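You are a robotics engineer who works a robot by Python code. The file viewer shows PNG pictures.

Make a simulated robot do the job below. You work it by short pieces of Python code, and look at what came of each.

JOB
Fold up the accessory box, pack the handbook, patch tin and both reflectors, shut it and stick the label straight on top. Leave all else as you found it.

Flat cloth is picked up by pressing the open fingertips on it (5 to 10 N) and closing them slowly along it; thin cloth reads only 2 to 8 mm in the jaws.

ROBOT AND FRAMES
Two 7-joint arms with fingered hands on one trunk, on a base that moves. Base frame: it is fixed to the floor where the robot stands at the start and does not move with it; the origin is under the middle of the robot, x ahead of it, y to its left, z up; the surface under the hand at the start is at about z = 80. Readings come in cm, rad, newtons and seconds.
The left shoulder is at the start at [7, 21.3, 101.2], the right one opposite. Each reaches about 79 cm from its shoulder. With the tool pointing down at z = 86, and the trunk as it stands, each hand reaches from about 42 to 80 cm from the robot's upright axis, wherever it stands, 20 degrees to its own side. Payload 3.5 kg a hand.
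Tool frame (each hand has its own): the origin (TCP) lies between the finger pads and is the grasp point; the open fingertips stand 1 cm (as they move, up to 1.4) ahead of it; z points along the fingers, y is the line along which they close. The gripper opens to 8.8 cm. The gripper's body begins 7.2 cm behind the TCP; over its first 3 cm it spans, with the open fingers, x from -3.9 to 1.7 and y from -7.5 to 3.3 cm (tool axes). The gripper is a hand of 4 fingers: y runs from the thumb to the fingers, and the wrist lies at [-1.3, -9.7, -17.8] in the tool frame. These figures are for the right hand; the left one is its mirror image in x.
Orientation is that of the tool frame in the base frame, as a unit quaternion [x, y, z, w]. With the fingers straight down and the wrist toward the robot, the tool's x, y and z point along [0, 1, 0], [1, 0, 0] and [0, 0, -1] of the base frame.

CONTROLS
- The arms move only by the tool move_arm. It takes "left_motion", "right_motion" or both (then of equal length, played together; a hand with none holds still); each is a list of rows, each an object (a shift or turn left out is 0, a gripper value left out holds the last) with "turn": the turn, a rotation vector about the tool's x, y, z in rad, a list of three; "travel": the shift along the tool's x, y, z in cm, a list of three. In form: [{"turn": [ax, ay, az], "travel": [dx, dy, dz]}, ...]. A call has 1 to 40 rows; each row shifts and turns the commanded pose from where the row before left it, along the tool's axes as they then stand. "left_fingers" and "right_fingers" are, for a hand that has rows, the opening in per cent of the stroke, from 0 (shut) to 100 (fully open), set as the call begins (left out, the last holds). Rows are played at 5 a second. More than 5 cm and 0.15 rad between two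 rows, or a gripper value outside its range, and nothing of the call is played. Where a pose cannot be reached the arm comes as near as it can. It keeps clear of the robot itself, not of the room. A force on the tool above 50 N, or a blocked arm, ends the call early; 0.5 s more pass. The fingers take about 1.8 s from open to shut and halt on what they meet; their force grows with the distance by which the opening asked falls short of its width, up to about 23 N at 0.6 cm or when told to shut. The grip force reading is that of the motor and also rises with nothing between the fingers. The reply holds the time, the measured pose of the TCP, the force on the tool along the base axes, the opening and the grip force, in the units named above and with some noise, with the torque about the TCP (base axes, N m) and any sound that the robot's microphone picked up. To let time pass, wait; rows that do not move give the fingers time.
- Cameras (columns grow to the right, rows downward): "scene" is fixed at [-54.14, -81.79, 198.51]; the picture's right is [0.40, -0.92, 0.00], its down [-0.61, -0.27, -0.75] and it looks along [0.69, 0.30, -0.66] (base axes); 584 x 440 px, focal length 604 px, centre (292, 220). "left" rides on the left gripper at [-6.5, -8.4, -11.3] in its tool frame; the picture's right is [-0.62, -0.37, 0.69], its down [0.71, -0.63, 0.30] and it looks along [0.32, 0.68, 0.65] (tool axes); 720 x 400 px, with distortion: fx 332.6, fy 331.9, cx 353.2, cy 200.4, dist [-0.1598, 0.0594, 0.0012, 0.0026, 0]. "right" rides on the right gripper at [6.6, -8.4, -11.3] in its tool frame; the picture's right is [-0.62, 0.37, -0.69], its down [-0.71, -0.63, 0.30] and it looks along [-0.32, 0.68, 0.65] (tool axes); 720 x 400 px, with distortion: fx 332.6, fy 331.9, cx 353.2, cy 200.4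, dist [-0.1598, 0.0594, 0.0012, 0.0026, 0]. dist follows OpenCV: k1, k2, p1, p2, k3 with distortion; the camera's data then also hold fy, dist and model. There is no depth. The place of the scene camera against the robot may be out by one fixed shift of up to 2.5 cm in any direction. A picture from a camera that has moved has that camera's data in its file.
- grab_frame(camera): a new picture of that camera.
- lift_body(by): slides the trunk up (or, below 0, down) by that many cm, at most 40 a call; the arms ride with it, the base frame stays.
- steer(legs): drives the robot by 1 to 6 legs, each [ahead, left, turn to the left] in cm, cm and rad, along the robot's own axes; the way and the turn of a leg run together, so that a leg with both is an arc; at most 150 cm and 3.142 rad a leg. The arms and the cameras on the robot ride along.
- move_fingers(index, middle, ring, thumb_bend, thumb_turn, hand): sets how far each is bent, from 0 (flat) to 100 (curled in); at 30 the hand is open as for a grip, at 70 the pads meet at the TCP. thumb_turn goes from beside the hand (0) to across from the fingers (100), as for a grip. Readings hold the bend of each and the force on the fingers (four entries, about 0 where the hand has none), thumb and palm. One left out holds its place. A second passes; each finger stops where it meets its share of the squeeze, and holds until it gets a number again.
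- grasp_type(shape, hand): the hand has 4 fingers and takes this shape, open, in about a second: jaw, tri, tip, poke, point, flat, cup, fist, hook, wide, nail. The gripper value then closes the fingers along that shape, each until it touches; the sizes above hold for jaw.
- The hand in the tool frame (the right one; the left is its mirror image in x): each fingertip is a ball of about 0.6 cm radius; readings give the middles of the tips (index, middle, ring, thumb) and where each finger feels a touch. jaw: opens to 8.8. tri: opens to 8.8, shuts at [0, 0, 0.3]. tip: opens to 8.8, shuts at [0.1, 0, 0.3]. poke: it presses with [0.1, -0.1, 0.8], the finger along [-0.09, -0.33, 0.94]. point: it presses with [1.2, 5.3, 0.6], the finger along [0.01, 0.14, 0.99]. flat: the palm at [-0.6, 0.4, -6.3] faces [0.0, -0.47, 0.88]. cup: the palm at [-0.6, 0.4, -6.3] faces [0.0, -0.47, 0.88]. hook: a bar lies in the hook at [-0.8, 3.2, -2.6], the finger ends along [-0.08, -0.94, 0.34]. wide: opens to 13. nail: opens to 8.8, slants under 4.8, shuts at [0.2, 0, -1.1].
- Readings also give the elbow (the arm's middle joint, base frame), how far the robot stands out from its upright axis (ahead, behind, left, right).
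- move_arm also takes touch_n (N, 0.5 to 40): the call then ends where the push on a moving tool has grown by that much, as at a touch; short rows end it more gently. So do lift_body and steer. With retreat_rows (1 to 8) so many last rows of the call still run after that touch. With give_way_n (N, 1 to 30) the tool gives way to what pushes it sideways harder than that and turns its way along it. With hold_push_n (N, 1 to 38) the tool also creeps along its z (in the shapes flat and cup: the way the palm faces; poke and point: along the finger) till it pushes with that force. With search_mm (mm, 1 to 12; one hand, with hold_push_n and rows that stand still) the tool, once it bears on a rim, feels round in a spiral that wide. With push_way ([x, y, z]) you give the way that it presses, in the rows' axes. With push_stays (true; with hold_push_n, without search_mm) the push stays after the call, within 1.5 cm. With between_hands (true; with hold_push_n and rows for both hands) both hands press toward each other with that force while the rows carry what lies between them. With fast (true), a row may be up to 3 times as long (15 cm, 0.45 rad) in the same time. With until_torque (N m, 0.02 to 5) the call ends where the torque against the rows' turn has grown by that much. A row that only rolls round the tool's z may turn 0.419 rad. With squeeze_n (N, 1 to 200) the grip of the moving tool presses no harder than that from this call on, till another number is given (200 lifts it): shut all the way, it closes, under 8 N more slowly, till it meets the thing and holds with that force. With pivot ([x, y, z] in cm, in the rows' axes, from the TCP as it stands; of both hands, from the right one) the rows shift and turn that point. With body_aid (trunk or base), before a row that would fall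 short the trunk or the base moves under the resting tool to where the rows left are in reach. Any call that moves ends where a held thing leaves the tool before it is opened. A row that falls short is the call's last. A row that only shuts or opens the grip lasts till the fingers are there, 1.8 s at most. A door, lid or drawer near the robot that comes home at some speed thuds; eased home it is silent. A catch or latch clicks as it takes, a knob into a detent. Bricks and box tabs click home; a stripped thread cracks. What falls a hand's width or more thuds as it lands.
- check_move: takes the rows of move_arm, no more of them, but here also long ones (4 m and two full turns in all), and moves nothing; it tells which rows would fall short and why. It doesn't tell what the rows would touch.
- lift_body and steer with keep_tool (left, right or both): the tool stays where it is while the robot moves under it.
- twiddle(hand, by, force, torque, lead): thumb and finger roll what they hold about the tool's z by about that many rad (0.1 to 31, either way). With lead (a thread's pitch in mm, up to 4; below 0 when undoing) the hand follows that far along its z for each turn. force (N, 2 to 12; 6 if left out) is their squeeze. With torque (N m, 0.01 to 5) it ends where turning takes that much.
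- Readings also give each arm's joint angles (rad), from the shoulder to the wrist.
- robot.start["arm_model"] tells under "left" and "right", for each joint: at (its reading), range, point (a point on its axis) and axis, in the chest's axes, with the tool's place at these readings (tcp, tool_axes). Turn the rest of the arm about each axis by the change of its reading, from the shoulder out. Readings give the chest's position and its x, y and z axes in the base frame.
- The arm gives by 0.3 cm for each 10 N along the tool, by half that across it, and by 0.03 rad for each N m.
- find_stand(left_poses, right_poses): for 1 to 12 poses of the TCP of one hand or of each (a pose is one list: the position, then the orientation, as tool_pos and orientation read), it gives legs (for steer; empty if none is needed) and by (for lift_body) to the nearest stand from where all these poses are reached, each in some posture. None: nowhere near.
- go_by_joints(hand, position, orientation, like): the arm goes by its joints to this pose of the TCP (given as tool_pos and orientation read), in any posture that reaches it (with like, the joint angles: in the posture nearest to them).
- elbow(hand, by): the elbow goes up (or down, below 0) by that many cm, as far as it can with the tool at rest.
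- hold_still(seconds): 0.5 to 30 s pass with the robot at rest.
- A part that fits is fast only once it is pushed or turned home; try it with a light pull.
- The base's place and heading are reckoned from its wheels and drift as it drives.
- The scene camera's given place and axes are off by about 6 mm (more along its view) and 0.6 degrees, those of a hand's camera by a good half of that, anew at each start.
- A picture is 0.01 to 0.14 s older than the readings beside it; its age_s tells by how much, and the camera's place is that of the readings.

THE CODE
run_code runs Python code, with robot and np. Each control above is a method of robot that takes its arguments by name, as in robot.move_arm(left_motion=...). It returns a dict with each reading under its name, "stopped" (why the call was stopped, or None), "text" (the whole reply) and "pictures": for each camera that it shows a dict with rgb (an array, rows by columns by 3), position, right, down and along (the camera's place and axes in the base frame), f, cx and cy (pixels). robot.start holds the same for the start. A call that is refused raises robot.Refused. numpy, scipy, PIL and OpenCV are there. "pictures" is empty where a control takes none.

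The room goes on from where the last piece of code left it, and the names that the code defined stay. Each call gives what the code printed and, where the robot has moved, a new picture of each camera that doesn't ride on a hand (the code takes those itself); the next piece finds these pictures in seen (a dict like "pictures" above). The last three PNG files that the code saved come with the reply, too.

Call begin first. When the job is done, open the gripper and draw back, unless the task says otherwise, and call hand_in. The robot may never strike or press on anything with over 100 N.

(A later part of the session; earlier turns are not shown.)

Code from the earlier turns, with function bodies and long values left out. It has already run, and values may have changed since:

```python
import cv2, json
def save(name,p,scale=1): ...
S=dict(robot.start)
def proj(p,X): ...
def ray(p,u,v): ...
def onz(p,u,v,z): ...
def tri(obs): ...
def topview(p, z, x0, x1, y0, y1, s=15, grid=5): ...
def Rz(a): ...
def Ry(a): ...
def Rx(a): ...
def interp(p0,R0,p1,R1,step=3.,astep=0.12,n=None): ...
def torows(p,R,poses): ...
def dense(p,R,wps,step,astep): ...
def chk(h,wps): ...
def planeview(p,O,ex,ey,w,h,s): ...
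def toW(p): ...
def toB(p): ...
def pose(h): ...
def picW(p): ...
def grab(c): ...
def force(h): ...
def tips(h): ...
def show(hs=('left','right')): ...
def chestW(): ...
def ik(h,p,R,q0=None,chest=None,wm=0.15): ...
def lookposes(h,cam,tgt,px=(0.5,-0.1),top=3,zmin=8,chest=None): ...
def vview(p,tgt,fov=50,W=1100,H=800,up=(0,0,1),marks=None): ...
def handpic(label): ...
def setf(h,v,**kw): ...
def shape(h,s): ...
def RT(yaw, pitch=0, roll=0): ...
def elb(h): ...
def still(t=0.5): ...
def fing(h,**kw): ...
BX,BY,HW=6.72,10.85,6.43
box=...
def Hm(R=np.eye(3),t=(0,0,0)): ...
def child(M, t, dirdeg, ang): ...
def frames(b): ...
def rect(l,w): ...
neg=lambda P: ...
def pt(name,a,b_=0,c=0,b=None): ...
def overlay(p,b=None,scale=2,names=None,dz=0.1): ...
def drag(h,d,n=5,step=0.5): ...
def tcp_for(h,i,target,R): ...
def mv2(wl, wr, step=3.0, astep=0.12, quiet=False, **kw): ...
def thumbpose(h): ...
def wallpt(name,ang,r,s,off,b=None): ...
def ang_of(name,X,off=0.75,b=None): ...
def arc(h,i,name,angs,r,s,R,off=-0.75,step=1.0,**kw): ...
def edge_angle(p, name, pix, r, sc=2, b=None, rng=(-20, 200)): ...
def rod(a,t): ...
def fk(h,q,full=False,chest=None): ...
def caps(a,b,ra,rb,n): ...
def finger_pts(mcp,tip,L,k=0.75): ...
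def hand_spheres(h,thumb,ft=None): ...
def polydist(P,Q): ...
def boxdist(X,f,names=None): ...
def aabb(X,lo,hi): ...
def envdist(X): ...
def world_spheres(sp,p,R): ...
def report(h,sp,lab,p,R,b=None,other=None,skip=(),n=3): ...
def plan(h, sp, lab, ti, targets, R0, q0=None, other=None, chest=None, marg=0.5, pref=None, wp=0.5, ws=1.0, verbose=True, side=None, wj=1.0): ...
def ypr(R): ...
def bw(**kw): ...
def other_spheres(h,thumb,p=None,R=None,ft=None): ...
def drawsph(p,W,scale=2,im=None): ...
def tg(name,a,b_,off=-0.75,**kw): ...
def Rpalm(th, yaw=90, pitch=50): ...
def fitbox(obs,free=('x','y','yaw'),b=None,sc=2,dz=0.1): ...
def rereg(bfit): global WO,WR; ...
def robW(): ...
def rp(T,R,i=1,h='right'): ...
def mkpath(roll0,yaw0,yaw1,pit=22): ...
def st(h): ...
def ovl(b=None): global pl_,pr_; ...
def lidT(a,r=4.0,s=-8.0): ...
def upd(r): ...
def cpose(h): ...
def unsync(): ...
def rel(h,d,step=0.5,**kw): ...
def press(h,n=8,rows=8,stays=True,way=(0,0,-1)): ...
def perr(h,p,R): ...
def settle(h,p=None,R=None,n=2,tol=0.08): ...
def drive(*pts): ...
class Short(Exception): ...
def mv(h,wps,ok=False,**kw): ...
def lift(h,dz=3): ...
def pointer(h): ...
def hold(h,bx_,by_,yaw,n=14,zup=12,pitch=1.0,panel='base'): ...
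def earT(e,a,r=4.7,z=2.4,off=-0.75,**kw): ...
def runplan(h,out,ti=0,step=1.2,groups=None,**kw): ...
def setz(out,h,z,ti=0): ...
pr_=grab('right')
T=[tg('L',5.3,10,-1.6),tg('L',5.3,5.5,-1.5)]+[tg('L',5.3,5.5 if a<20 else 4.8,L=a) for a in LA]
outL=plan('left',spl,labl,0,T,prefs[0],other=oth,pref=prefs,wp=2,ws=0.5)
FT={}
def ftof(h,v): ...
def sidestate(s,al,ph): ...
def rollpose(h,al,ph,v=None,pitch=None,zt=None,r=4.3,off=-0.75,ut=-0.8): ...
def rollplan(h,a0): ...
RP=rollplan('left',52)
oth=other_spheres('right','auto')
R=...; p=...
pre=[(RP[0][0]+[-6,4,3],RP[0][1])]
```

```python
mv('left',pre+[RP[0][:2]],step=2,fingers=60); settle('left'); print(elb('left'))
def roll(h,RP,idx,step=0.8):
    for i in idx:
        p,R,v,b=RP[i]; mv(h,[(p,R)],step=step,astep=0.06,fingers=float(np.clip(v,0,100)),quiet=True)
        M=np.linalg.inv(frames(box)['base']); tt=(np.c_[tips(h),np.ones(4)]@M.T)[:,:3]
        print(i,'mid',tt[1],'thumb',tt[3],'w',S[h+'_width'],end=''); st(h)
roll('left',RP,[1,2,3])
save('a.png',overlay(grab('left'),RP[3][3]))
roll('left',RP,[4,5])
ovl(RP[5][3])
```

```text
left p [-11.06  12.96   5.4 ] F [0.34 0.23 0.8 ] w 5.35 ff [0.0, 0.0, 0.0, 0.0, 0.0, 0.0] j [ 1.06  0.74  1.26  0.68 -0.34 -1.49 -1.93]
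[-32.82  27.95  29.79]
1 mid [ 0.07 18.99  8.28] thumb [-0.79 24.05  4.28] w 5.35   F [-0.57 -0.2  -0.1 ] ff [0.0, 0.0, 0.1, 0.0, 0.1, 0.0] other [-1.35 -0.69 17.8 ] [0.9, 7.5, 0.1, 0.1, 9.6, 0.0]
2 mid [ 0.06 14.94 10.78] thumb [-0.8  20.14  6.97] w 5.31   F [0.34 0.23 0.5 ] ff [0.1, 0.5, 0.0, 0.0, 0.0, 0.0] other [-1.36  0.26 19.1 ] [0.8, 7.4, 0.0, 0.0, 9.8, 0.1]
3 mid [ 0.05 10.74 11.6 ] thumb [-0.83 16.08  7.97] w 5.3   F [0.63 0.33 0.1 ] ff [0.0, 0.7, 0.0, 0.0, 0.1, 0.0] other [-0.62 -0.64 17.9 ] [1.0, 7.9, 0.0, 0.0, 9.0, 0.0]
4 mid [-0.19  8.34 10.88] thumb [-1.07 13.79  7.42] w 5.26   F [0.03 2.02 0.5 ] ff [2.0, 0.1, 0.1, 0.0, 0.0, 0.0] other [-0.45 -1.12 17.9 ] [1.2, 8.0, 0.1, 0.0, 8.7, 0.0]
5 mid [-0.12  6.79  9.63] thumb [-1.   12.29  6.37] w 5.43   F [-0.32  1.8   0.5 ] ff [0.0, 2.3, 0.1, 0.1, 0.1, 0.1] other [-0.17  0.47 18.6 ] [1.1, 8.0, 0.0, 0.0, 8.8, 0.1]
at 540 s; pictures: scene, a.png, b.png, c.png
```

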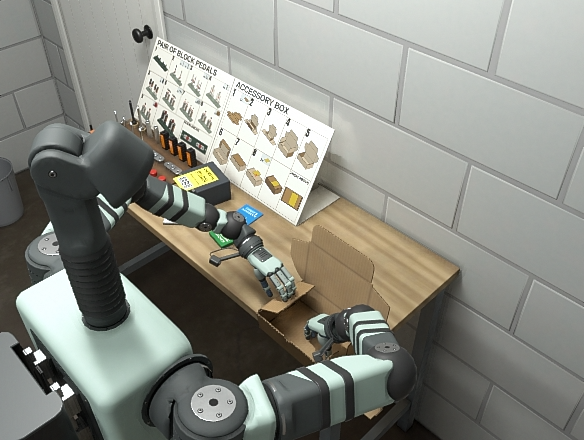

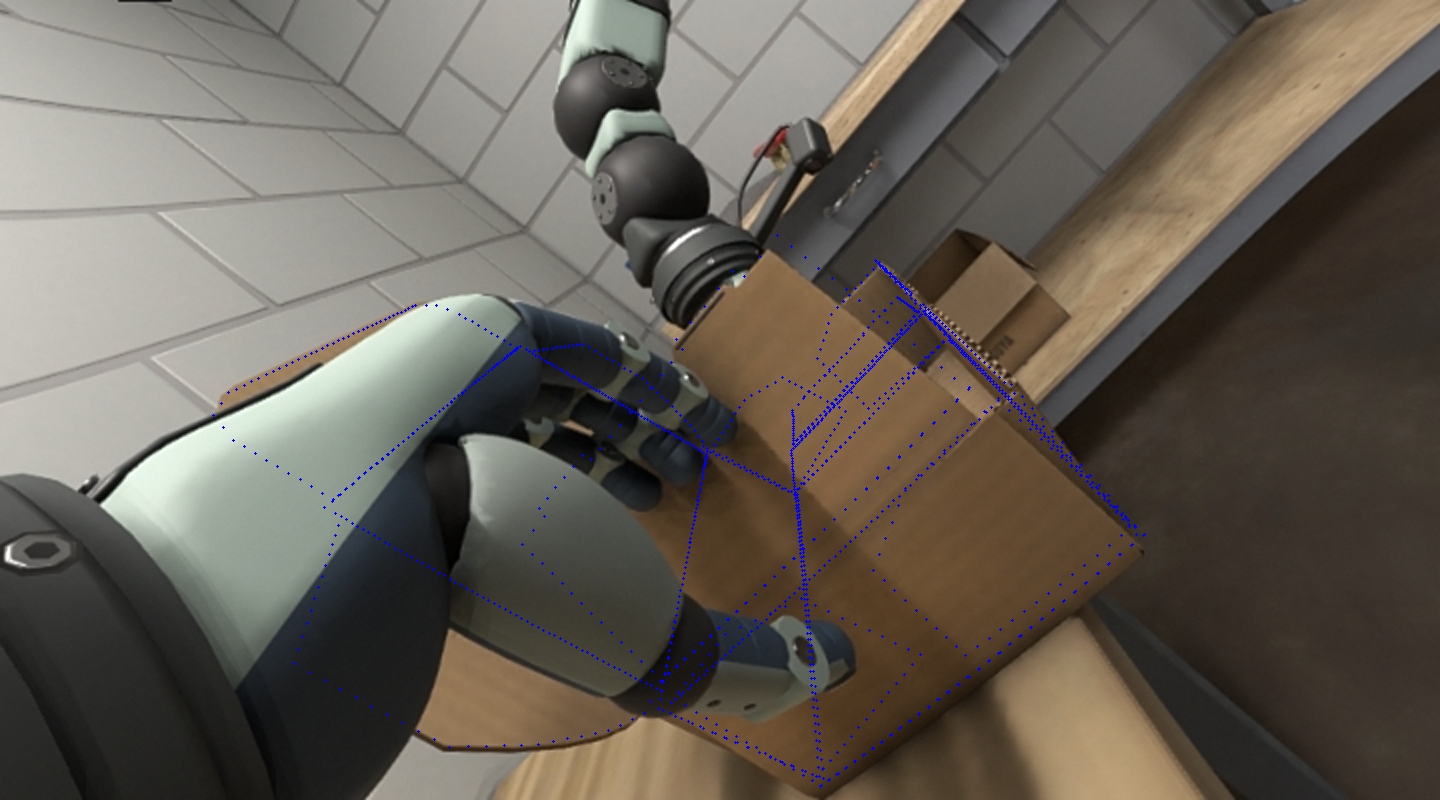

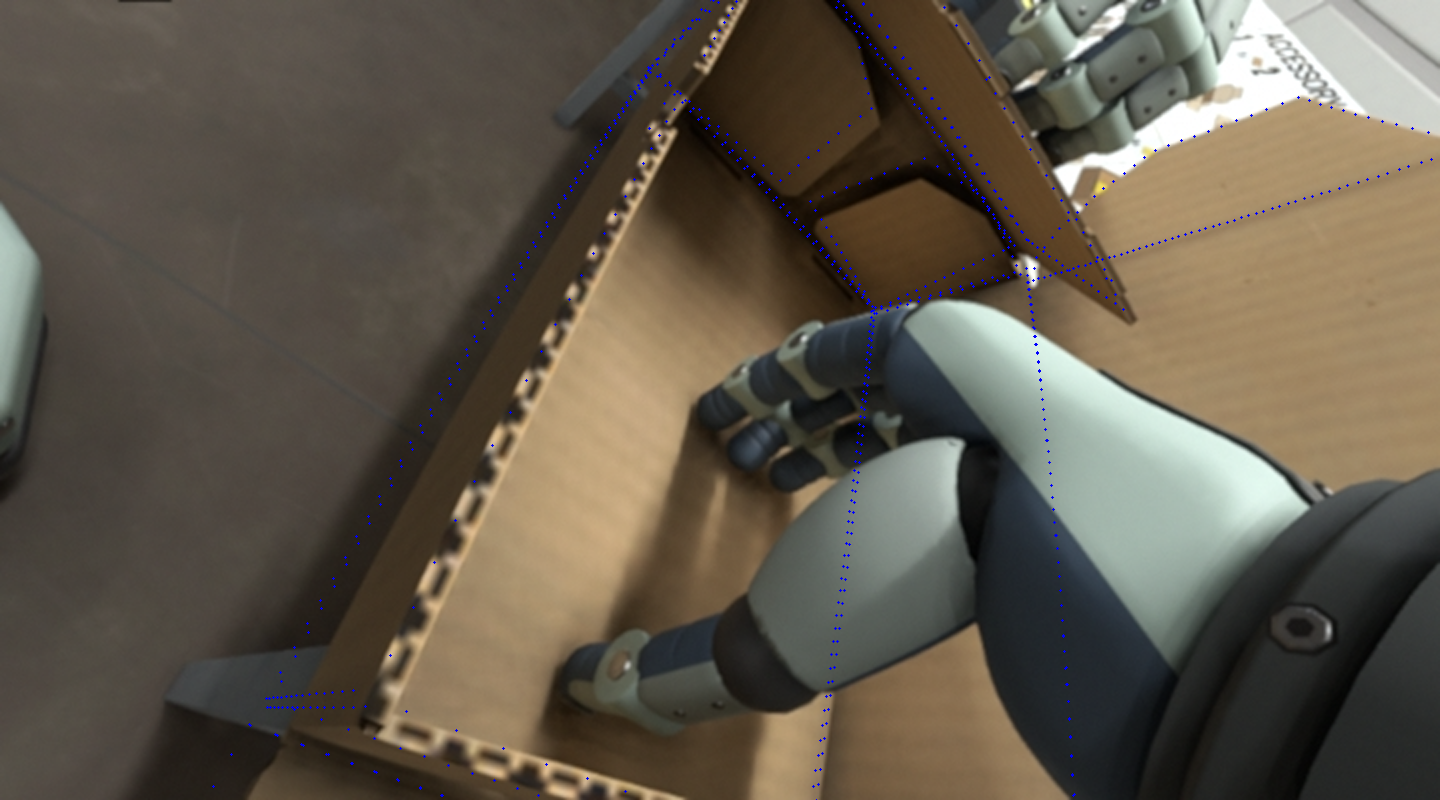

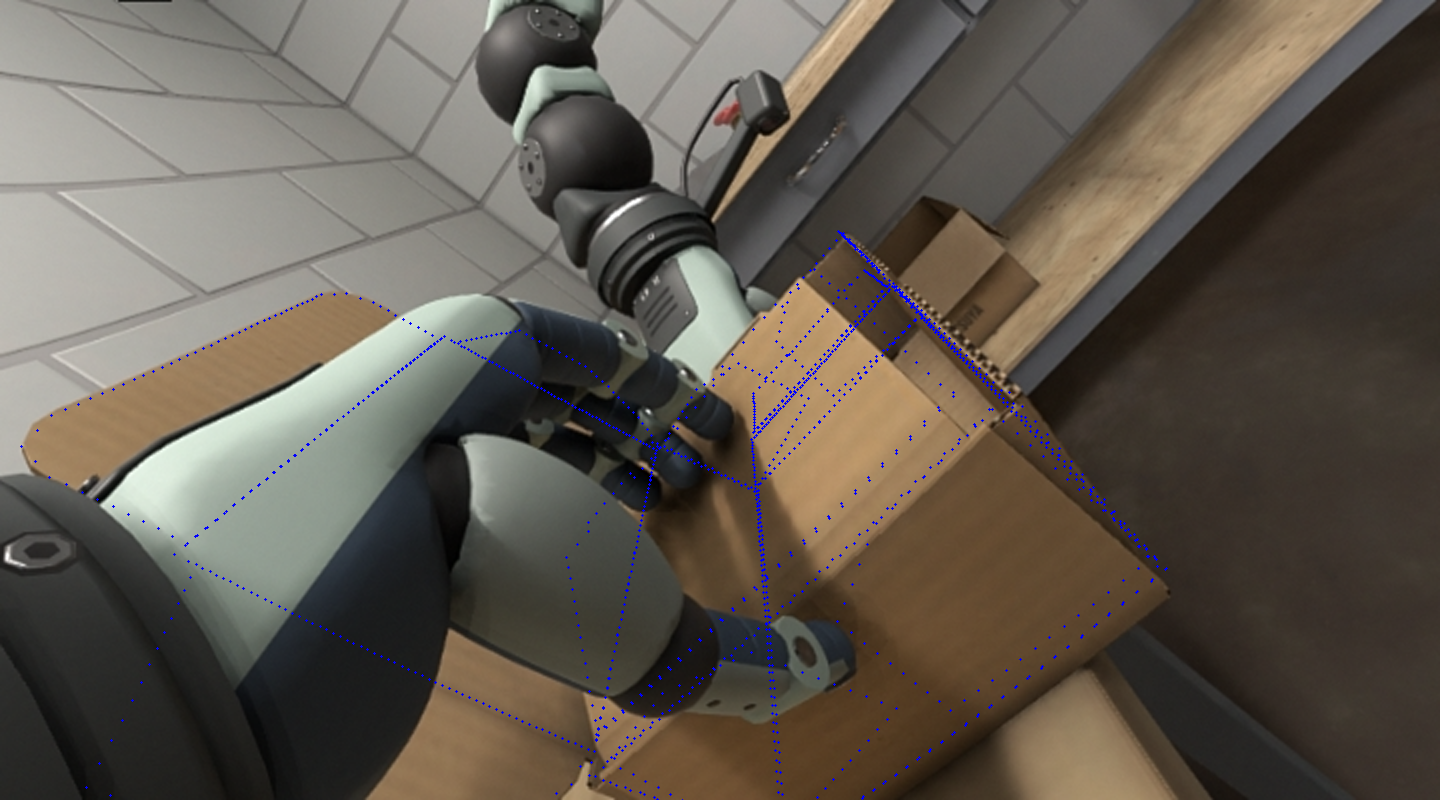

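```python
roll('left',RP,[6,7])
save('a.png',overlay(grab('right'),RP[7][3]))
roll('left',RP,[8])
ovl(RP[8][3])
```

```text
6 mid [-0.23  5.91  7.73] thumb [-1.13 11.65  4.59] w 5.36   F [-0.11  0.92  1.1 ] ff [0.0, 1.6, 0.0, 0.1, 0.0, 0.0] other [-1.26 -0.34 17.9 ] [0.9, 7.7, 0.0, 0.0, 9.1, 0.0]
7 mid [-0.16  6.43  6.08] thumb [-1.06 11.41  4.81] w 3.94   F [0.46 0.8  2.9 ] ff [0.4, 1.6, 0.3, 0.0, 1.2, 0.1] other [-0.29  0.22 17.8 ] [1.1, 7.6, 0.0, 0.0, 9.0, 0.1]
8 mid [-0.11  6.23  4.68] thumb [-1.03 11.67  4.05] w 4.13   F [1.1  0.49 2.1 ] ff [0.6, 1.3, 0.1, 0.0, 0.1, 0.0] other [-1.74 -0.19 19.1 ] [0.0, 7.8, 0.1, 0.0, 11.1, 0.0]
at 543 s; pictures: scene, a.png, b.png, c.png
```

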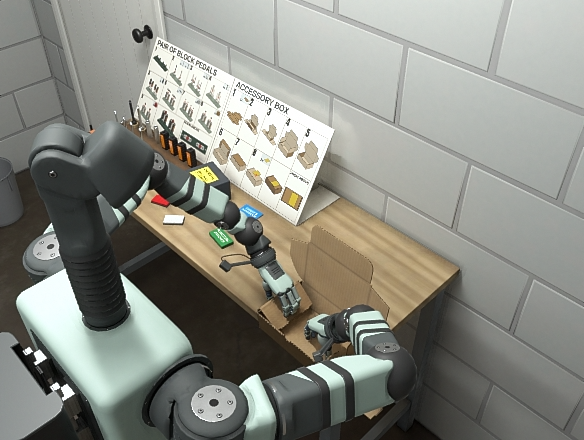

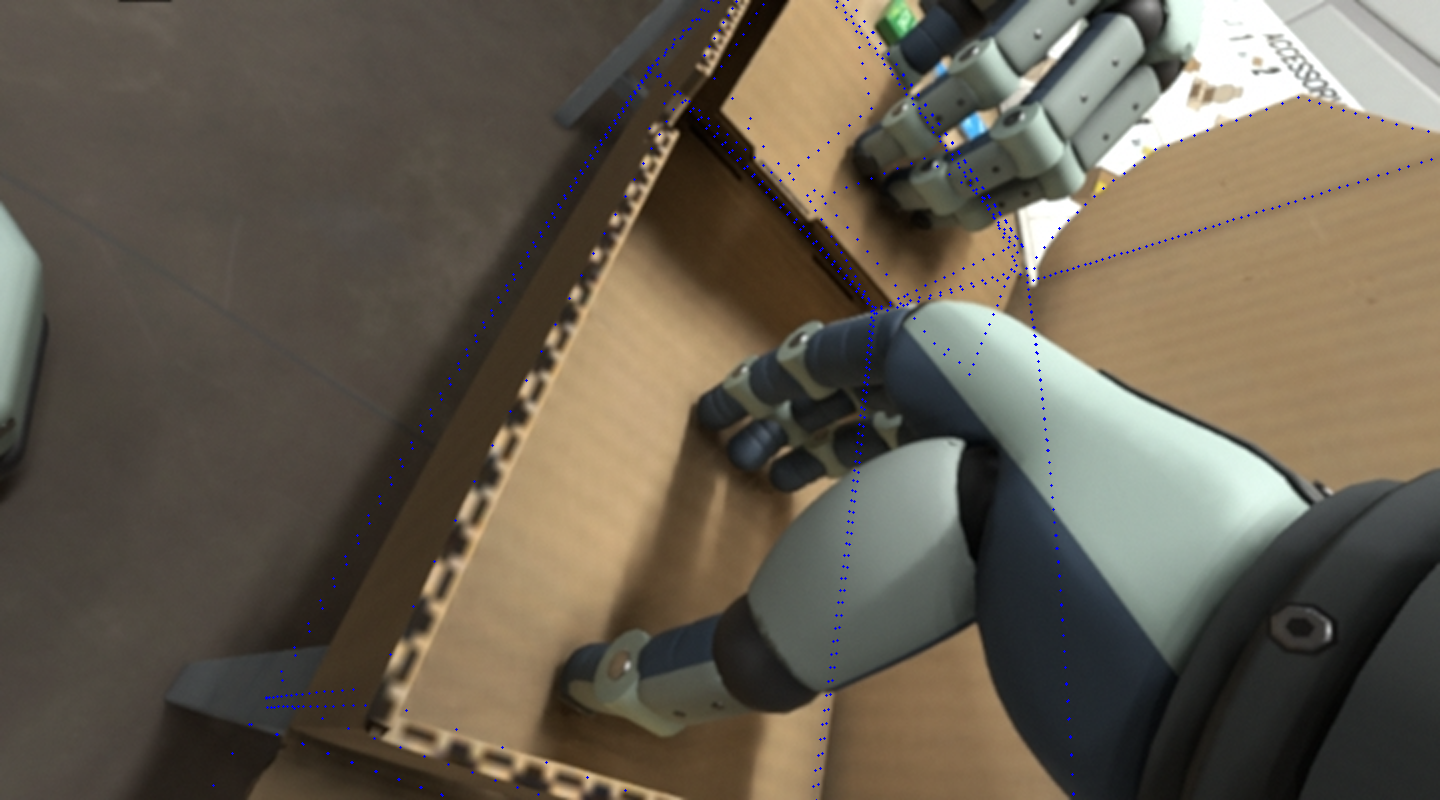

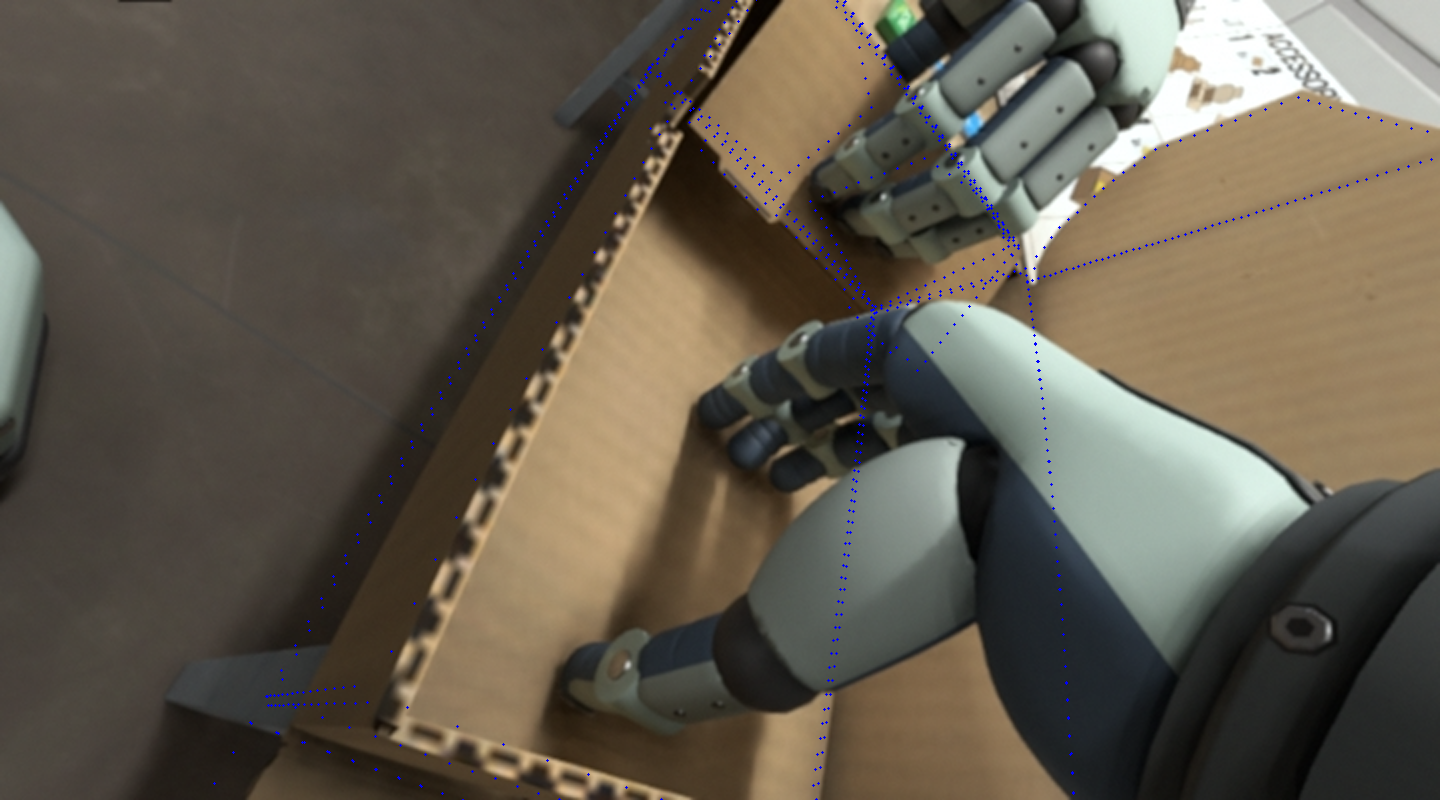

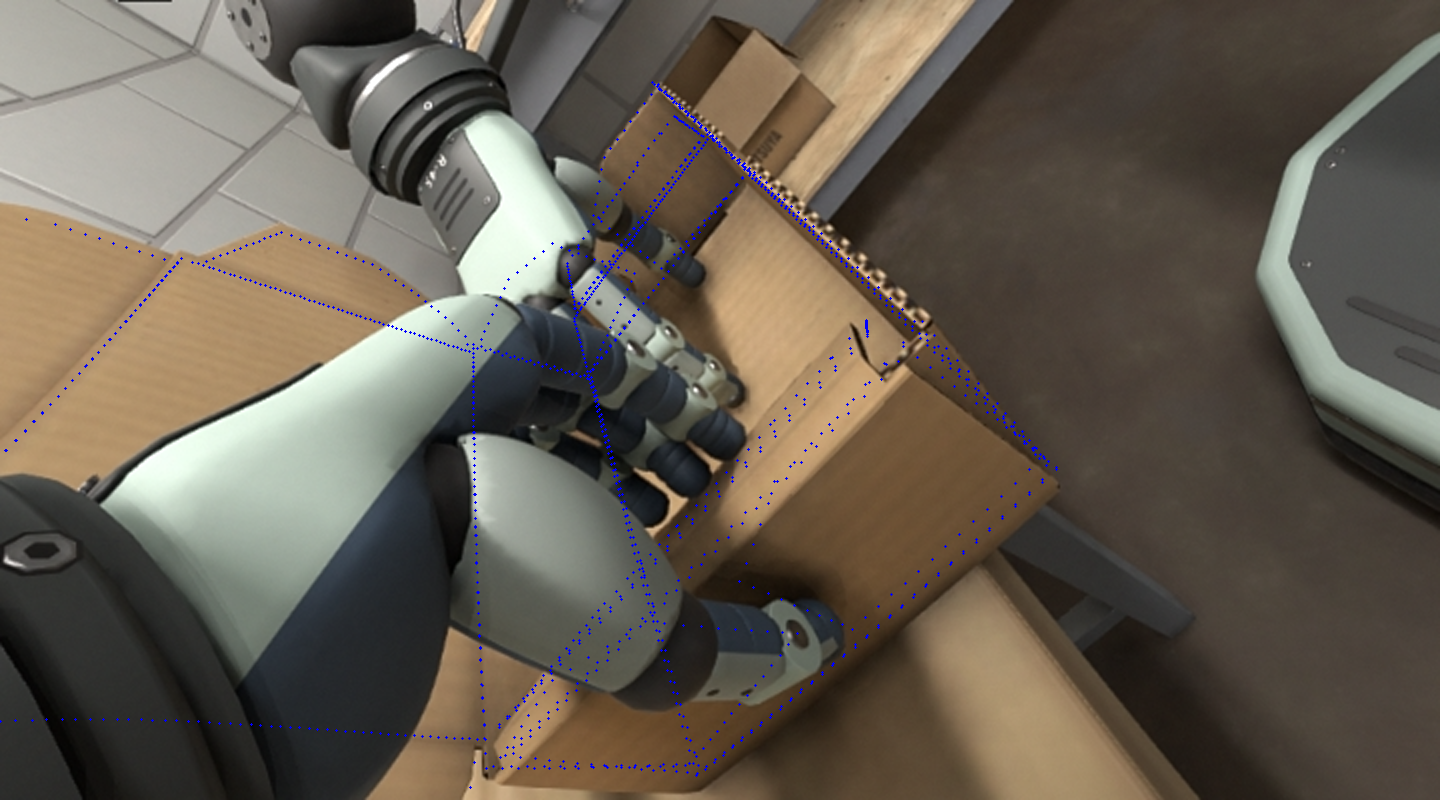

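```python
roll('left',RP,[9]); still(0.5)
save('a.png',overlay(grab('right'),RP[9][3]))
roll('left',RP,[10]); r=still(0.5); st('left')
ovl(RP[10][3])
```

```text
9 mid [-0.13  7.28  3.36] thumb [-1.15 11.64  3.36] w 3.31   F [0.24 0.51 3.3 ] ff [2.1, 0.2, 0.4, 0.1, 2.7, 0.0] other [-0.28 -0.42 18.7 ] [0.7, 8.5, 0.0, 0.0, 9.0, 0.0]
10 mid [-0.22  8.81  2.91] thumb [-1.1  11.41  3.12] w 2.06   F [0.92 6.37 4.  ] ff [4.5, 1.2, 0.1, 0.0, 12.6, 0.0] other [-1.42 -1.99 17.8 ] [2.5, 8.3, 0.0, 0.0, 7.1, 0.0]
   F [-0.5   1.41  1.8 ] ff [1.0, 0.3, 0.0, 0.1, 2.1, 0.0] other [-0.08 -0.98 17.8 ] [1.2, 7.4, 0.1, 0.1, 9.4, 0.1]
at 547 s; pictures: scene, a.png, b.png, c.png
```

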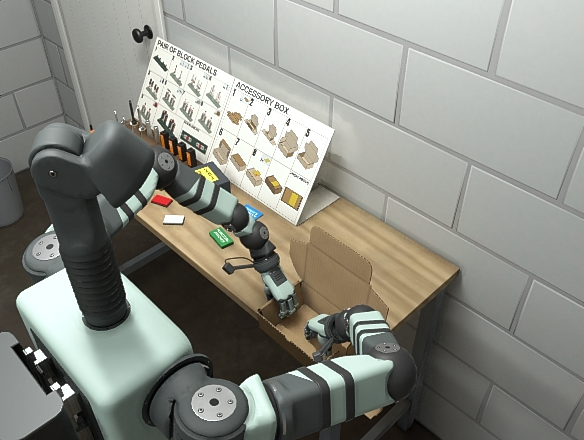

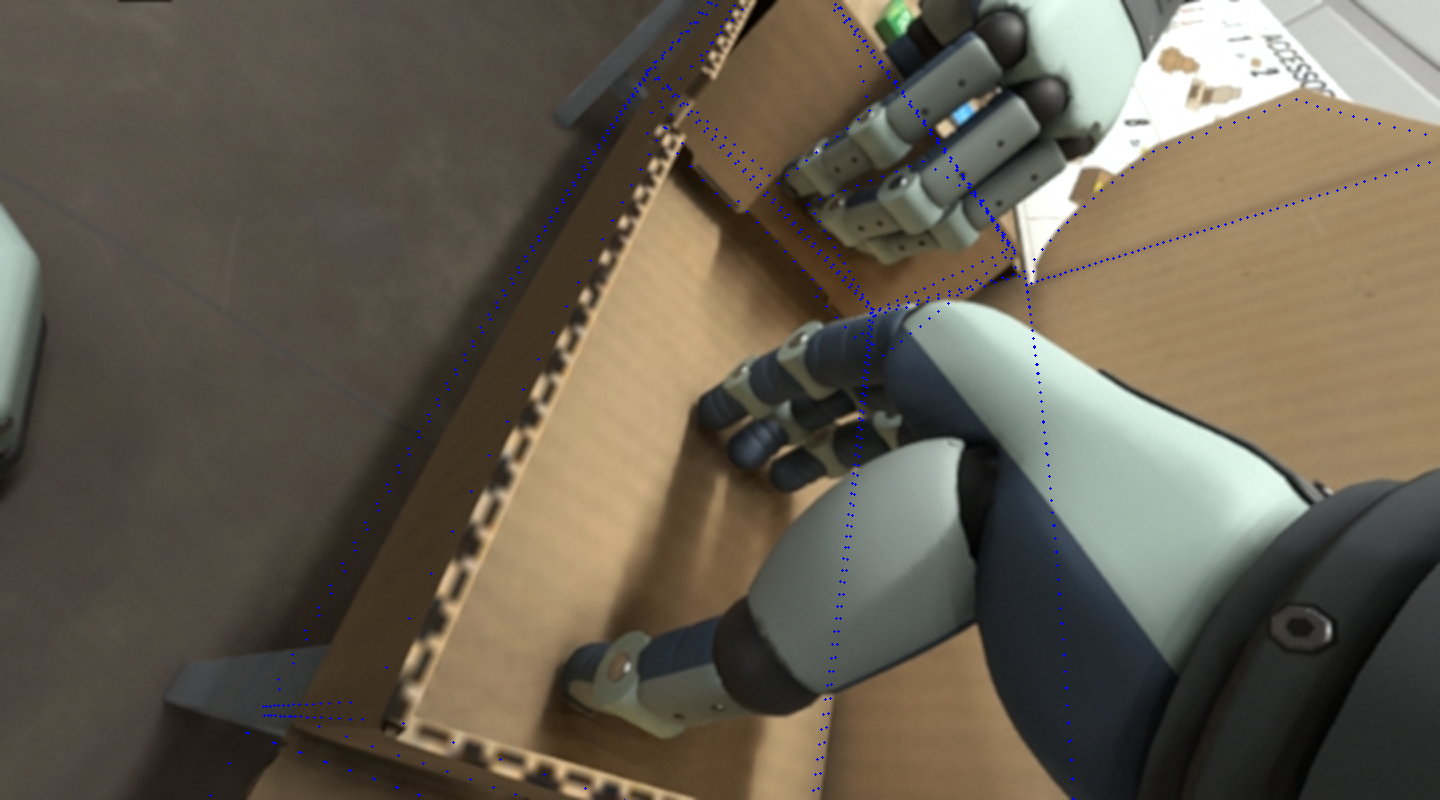

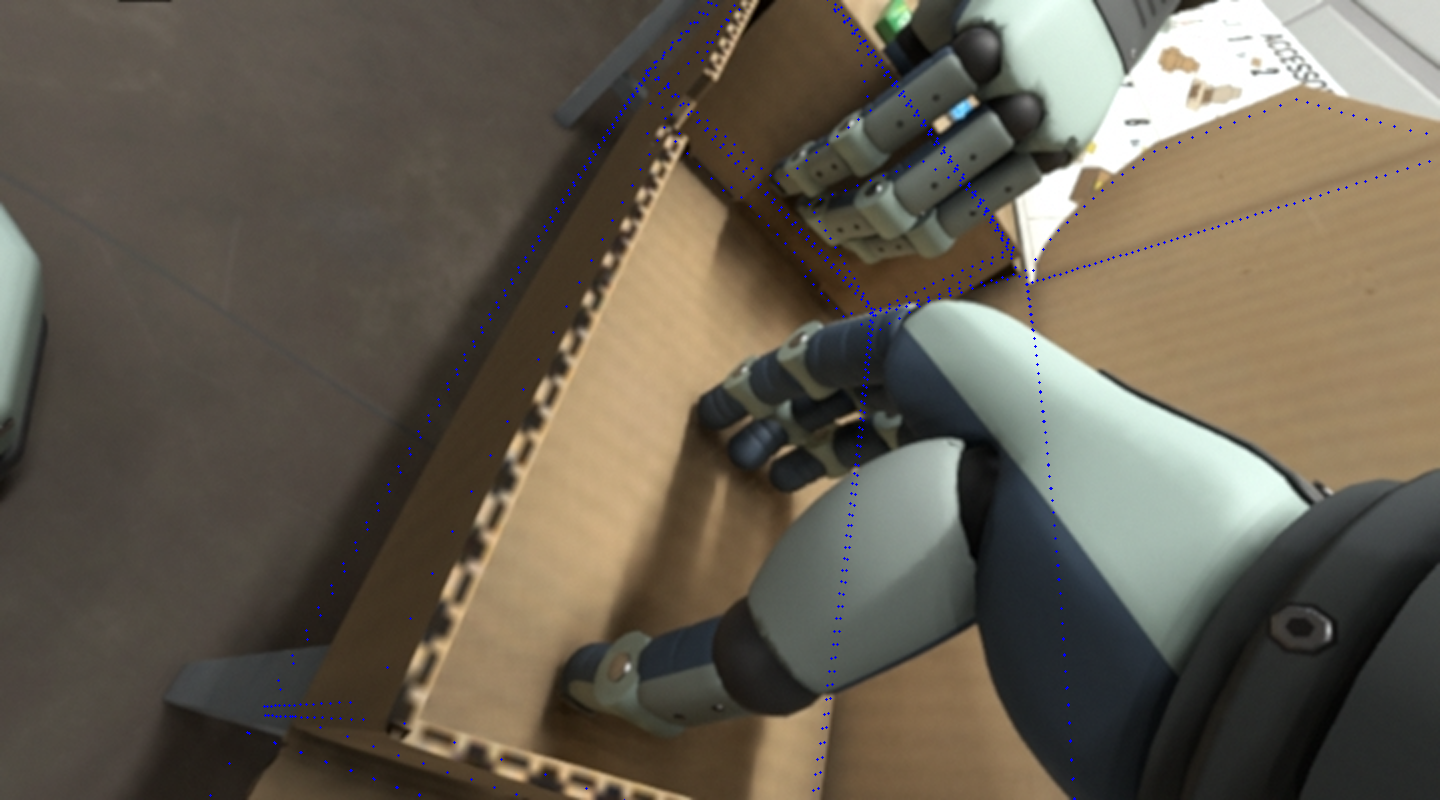

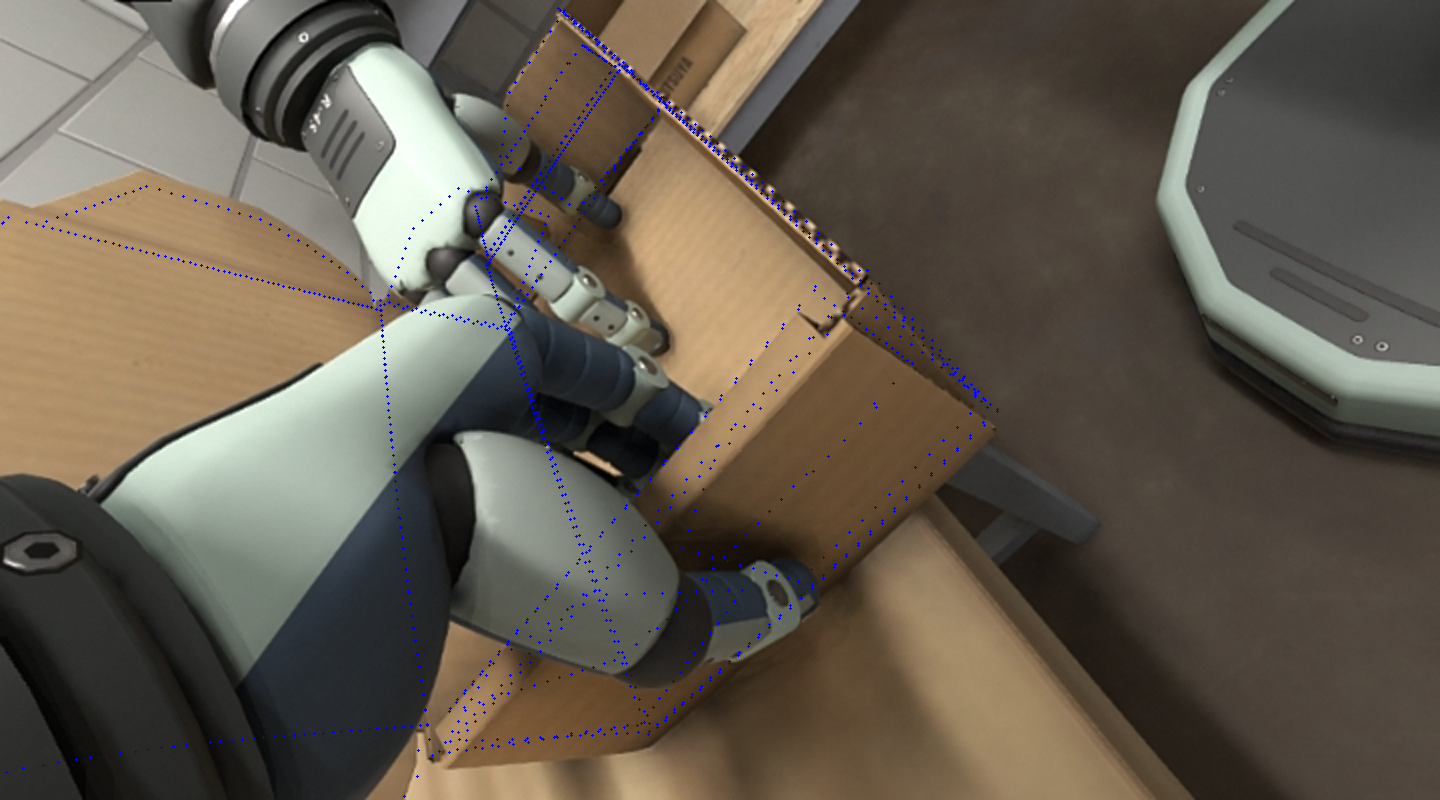

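```python
def extra(r):
    for l in r['text'].split('\n'):
        if not any(l.startswith(k) for k in('left_','right_','time_s','trunk travel','robot x','stands out','chest','left joints','right joints')): print('  |',l)
p,R,v,b=RP[11]
r=mv('left',[(p+[0,0.1,0],R)],step=0.2,fingers=14,squeeze_n=15); extra(r)
r=still(0.6); extra(r); show(['left']); print(S['left_fingertips'])
r=setf('left',6); extra(r); r=still(0.6); extra(r); show(['left']); print(S['left_fingertips'])
ovl(RP[11][3])
```

```text
left p [-11.98   0.33   2.86] F [-0.73  1.76  5.6 ] w 1.57 ff [5.9, 2.8, 0.7, 0.0, 10.7, 0.1] j [ 1.72  0.45  0.6   1.44  0.12 -0.49 -1.9 ]
  left p [-11.98   0.31   2.86] F [-0.85  0.02  6.1 ] w 1.43 ff [5.7, 2.5, 0.8, 0.0, 9.8, 0.0] j [ 1.72  0.44  0.6   1.44  0.12 -0.49 -1.9 ]
[[-0.5, 1.01, 0.32], [0.91, 1.11, 0.23], [2.27, 1.07, -0.12], [-0.15, -1.02, 0.12]]
  left p [-12.07   0.49   2.71] F [-1.07  3.02  5.5 ] w 1.22 ff [5.6, 2.6, 0.4, 0.0, 11.4, 0.0] j [ 1.72  0.45  0.6   1.44  0.12 -0.49 -1.9 ]
[[-0.43, 0.9, 0.33], [0.92, 0.97, 0.18], [2.28, 0.95, -0.12], [-0.06, -0.9, 0.08]]
at 550 s; pictures: scene, b.png, c.png
```

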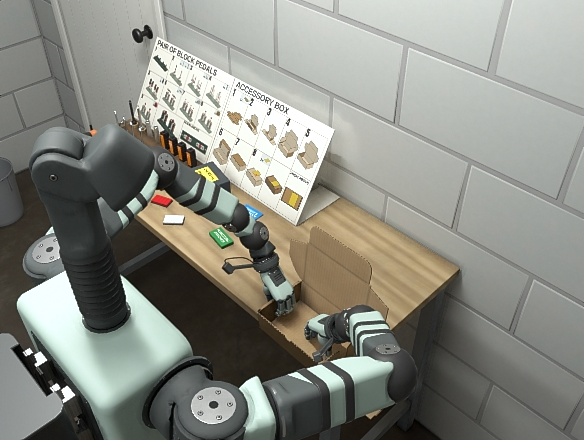

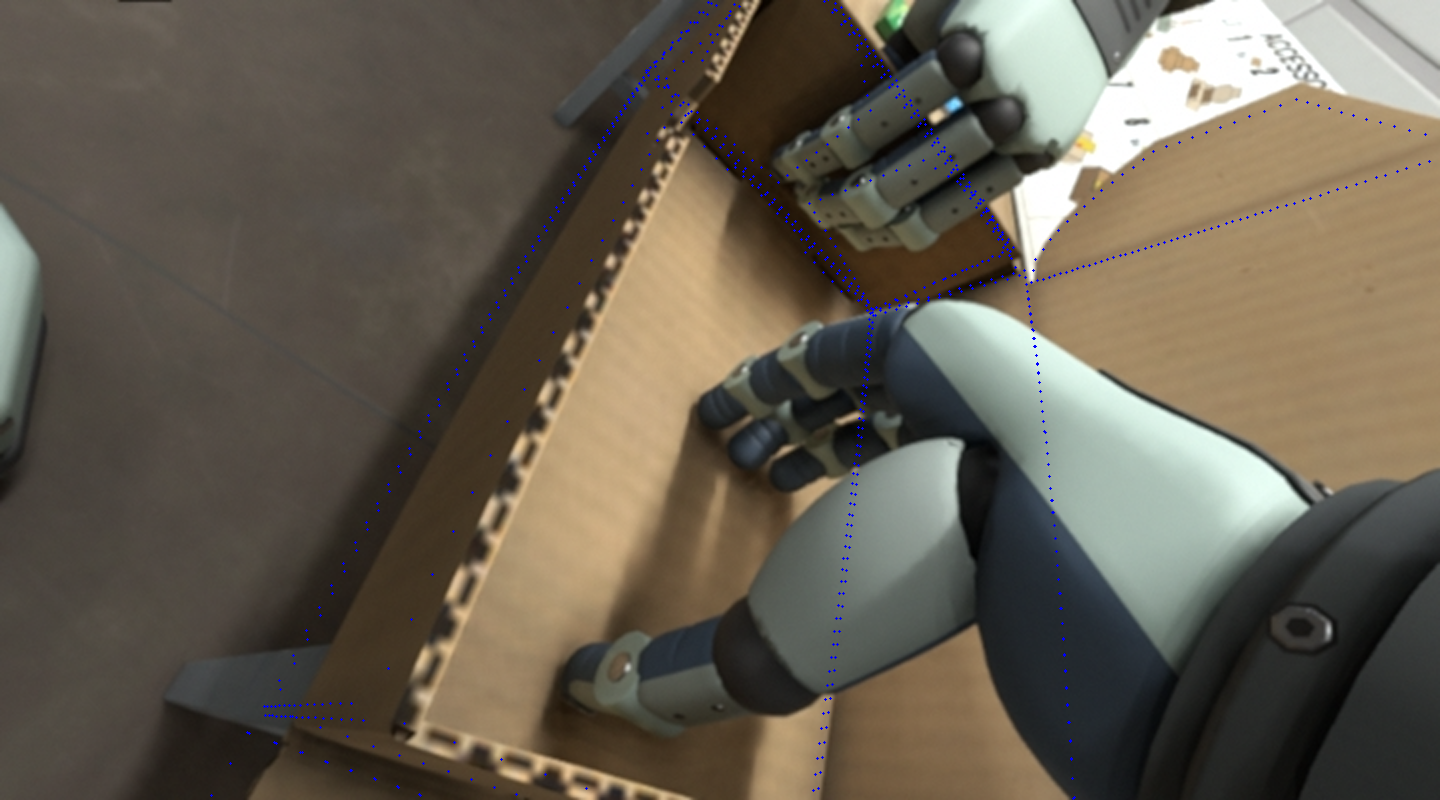

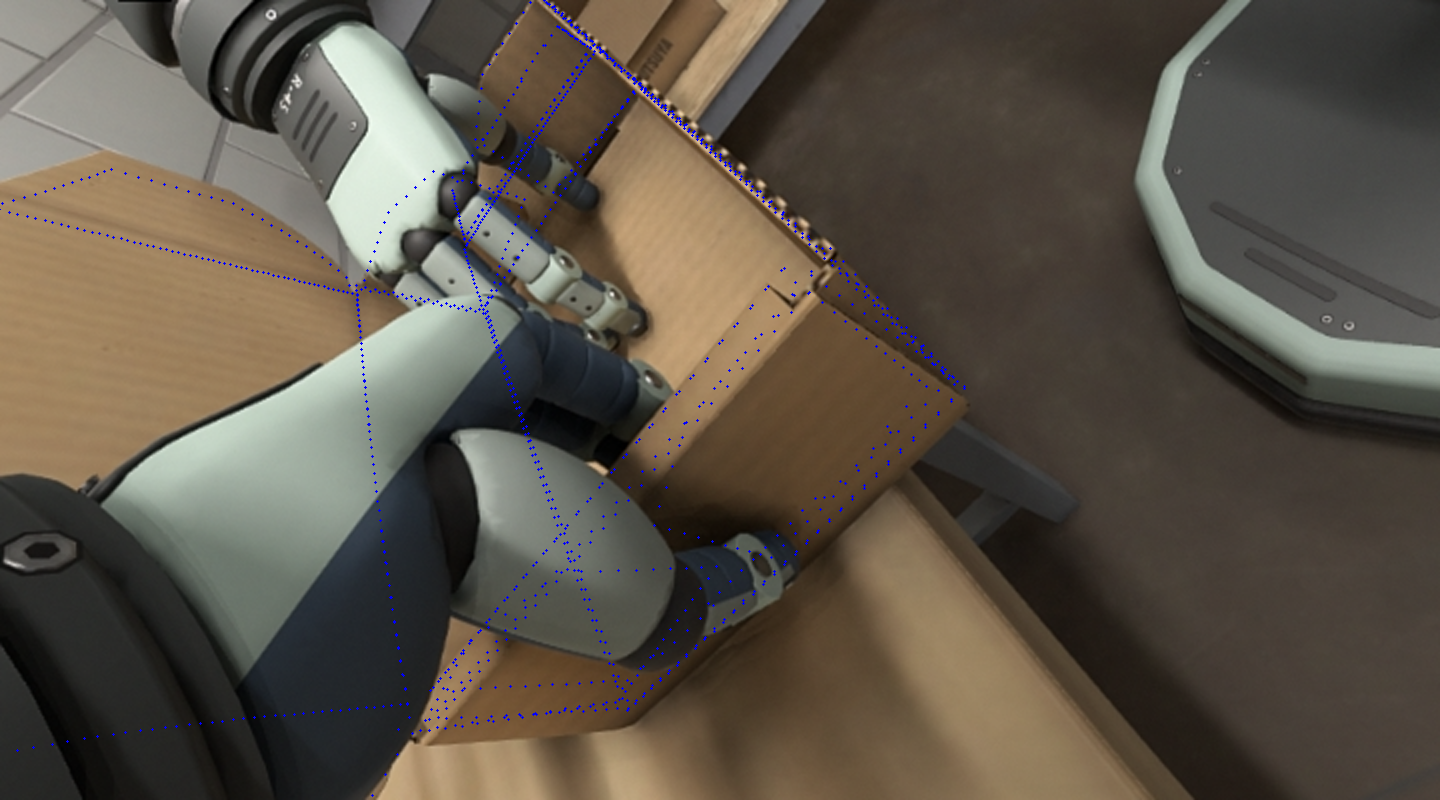

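```python
print([k for k in S if not k.startswith(('left','right'))]); print({k:S[k] for k in S if k not in robot.start and k!='text'})
def crop(p,x0,y0,x1,y1,s=5,gam=1.0):
    im=p['rgb'][y0//2:y1//2,x0//2:x1//2]
    if gam!=1: im=(255*(im/255.)**gam).astype(np.uint8)
    return cv2.resize(im,None,fx=s,fy=s,interpolation=cv2.INTER_CUBIC)
save('a.png',crop(pr_,620,0,1100,360,5,0.55))
```

```text
['stopped', 'text', 'time_s', 'trunk travel left (down, up)', 'robot x, y, heading', 'stands out', 'chest position', 'chest axes', 'pictures', 'arm_model', 'stopped in row 8 (left hand)', 'stopped in row 2 (left hand)']
{"left joints allow a turn about the tool's z of": [2.618, -3.316], 'right hand out of reach, approached as far as the arm can': 'row 1 (row 1: joint 4 at its end (1 is at the shoulder); short by 0.6 cm and 0.052 rad)', "right joints allow a turn about the tool's z of": [1.745, -1.222], 'left_mean force': [0.33, 2.56, 4.96], 'right_mean force': [-0.04, -0.65, 17.47], 'stopped in row 8 (left hand)': "the force on the tool changed by as much as was asked; the commanded pose now lies on the row's line, as far along as the tool got", 'left_still pressing with': 14, 'left_touch': [[-0.41, 0.63, 0.24], [0.92, 0.46, 0.25], [2.29, 0.5, -0.09], [0.06, -0.5, 0.06]], 'right_touch': [[0.89, 4.18, 0.91], [-0.75, 3.76, 1.0], None, [0.3, -4.53, 0.89]], 'stopped in row 2 (left hand)': 'the held thing left the tool; the commanded pose is now the measured one', 'right_still pressing with': 18}
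at 550 s; pictures: a.png
```

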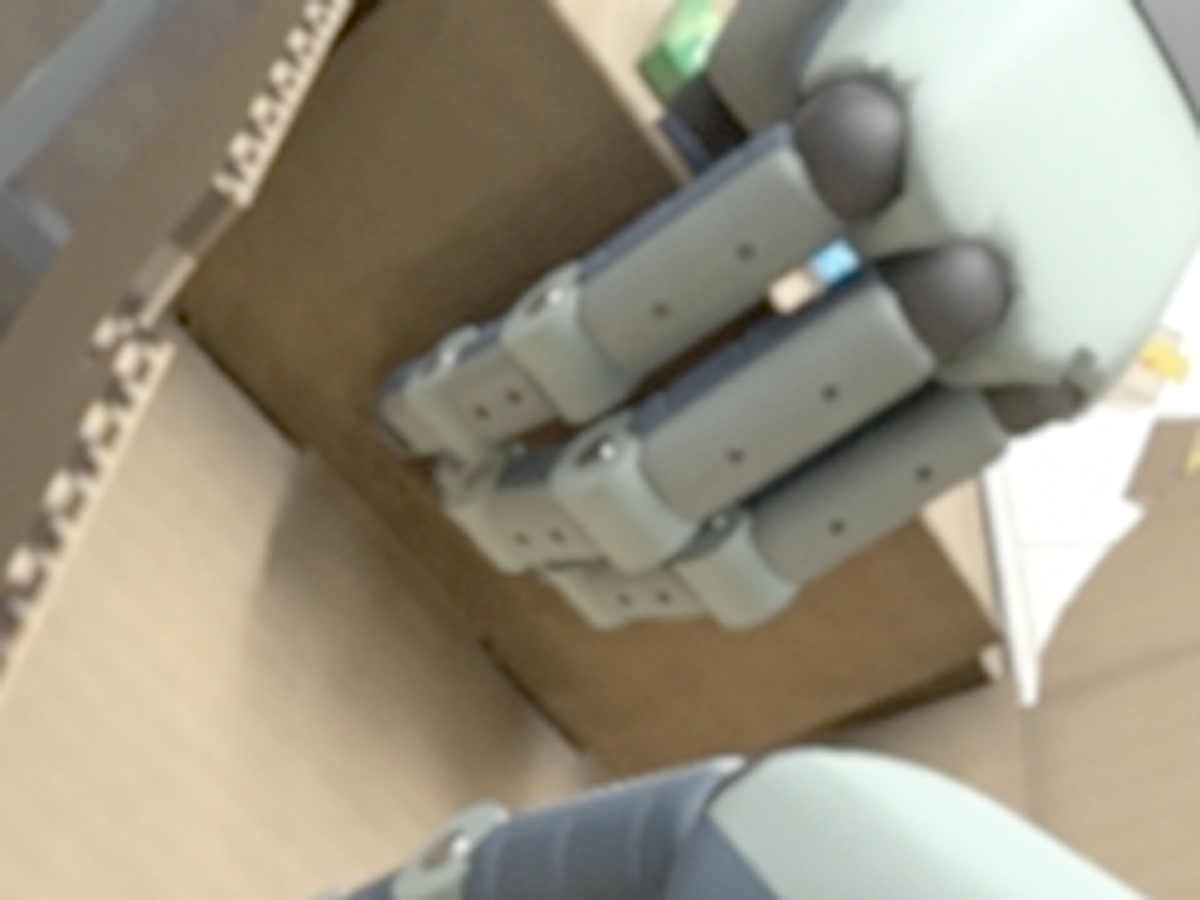

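```python
_upd=upd
def upd(r):
    for l in r['text'].split('\n'):
        if not any(l.startswith(k) for k in('left_','right_','time_s','trunk travel','robot x','stands out','chest','left joints','right joints','stopped in','left hand out','right hand out')) and l.strip(): print('  |',l)
    return _upd(r)
r=setf('left',25); still(0.8); show(['left']); print(S['left_fingertips'])
r=setf('left',45); still(0.8); show(['left'])
ovl(RP[11][3]); save('a.png',crop(pr_,620,0,1100,360,5,0.55))
```

```text
left p [-12.04   0.56   2.83] F [ 0.01 -0.63  0.3 ] w 2.19 ff [0.0, 0.0, 0.1, 0.0, 0.1, 0.0] j [ 1.73  0.45  0.59  1.44  0.12 -0.49 -1.9 ]
[[-0.44, 1.57, 0.27], [0.95, 1.68, 0.21], [2.33, 1.68, 0.01], [-0.05, -1.84, 0.26]]
  left p [-12.05   0.55   2.82] F [-0.16 -0.16 -0.2 ] w 3.82 ff [0.1, 0.0, 0.0, 0.0, 0.1, 0.1] j [ 1.73  0.45  0.59  1.44  0.12 -0.49 -1.9 ]
at 555 s; pictures: scene, b.png, c.png, a.png
```

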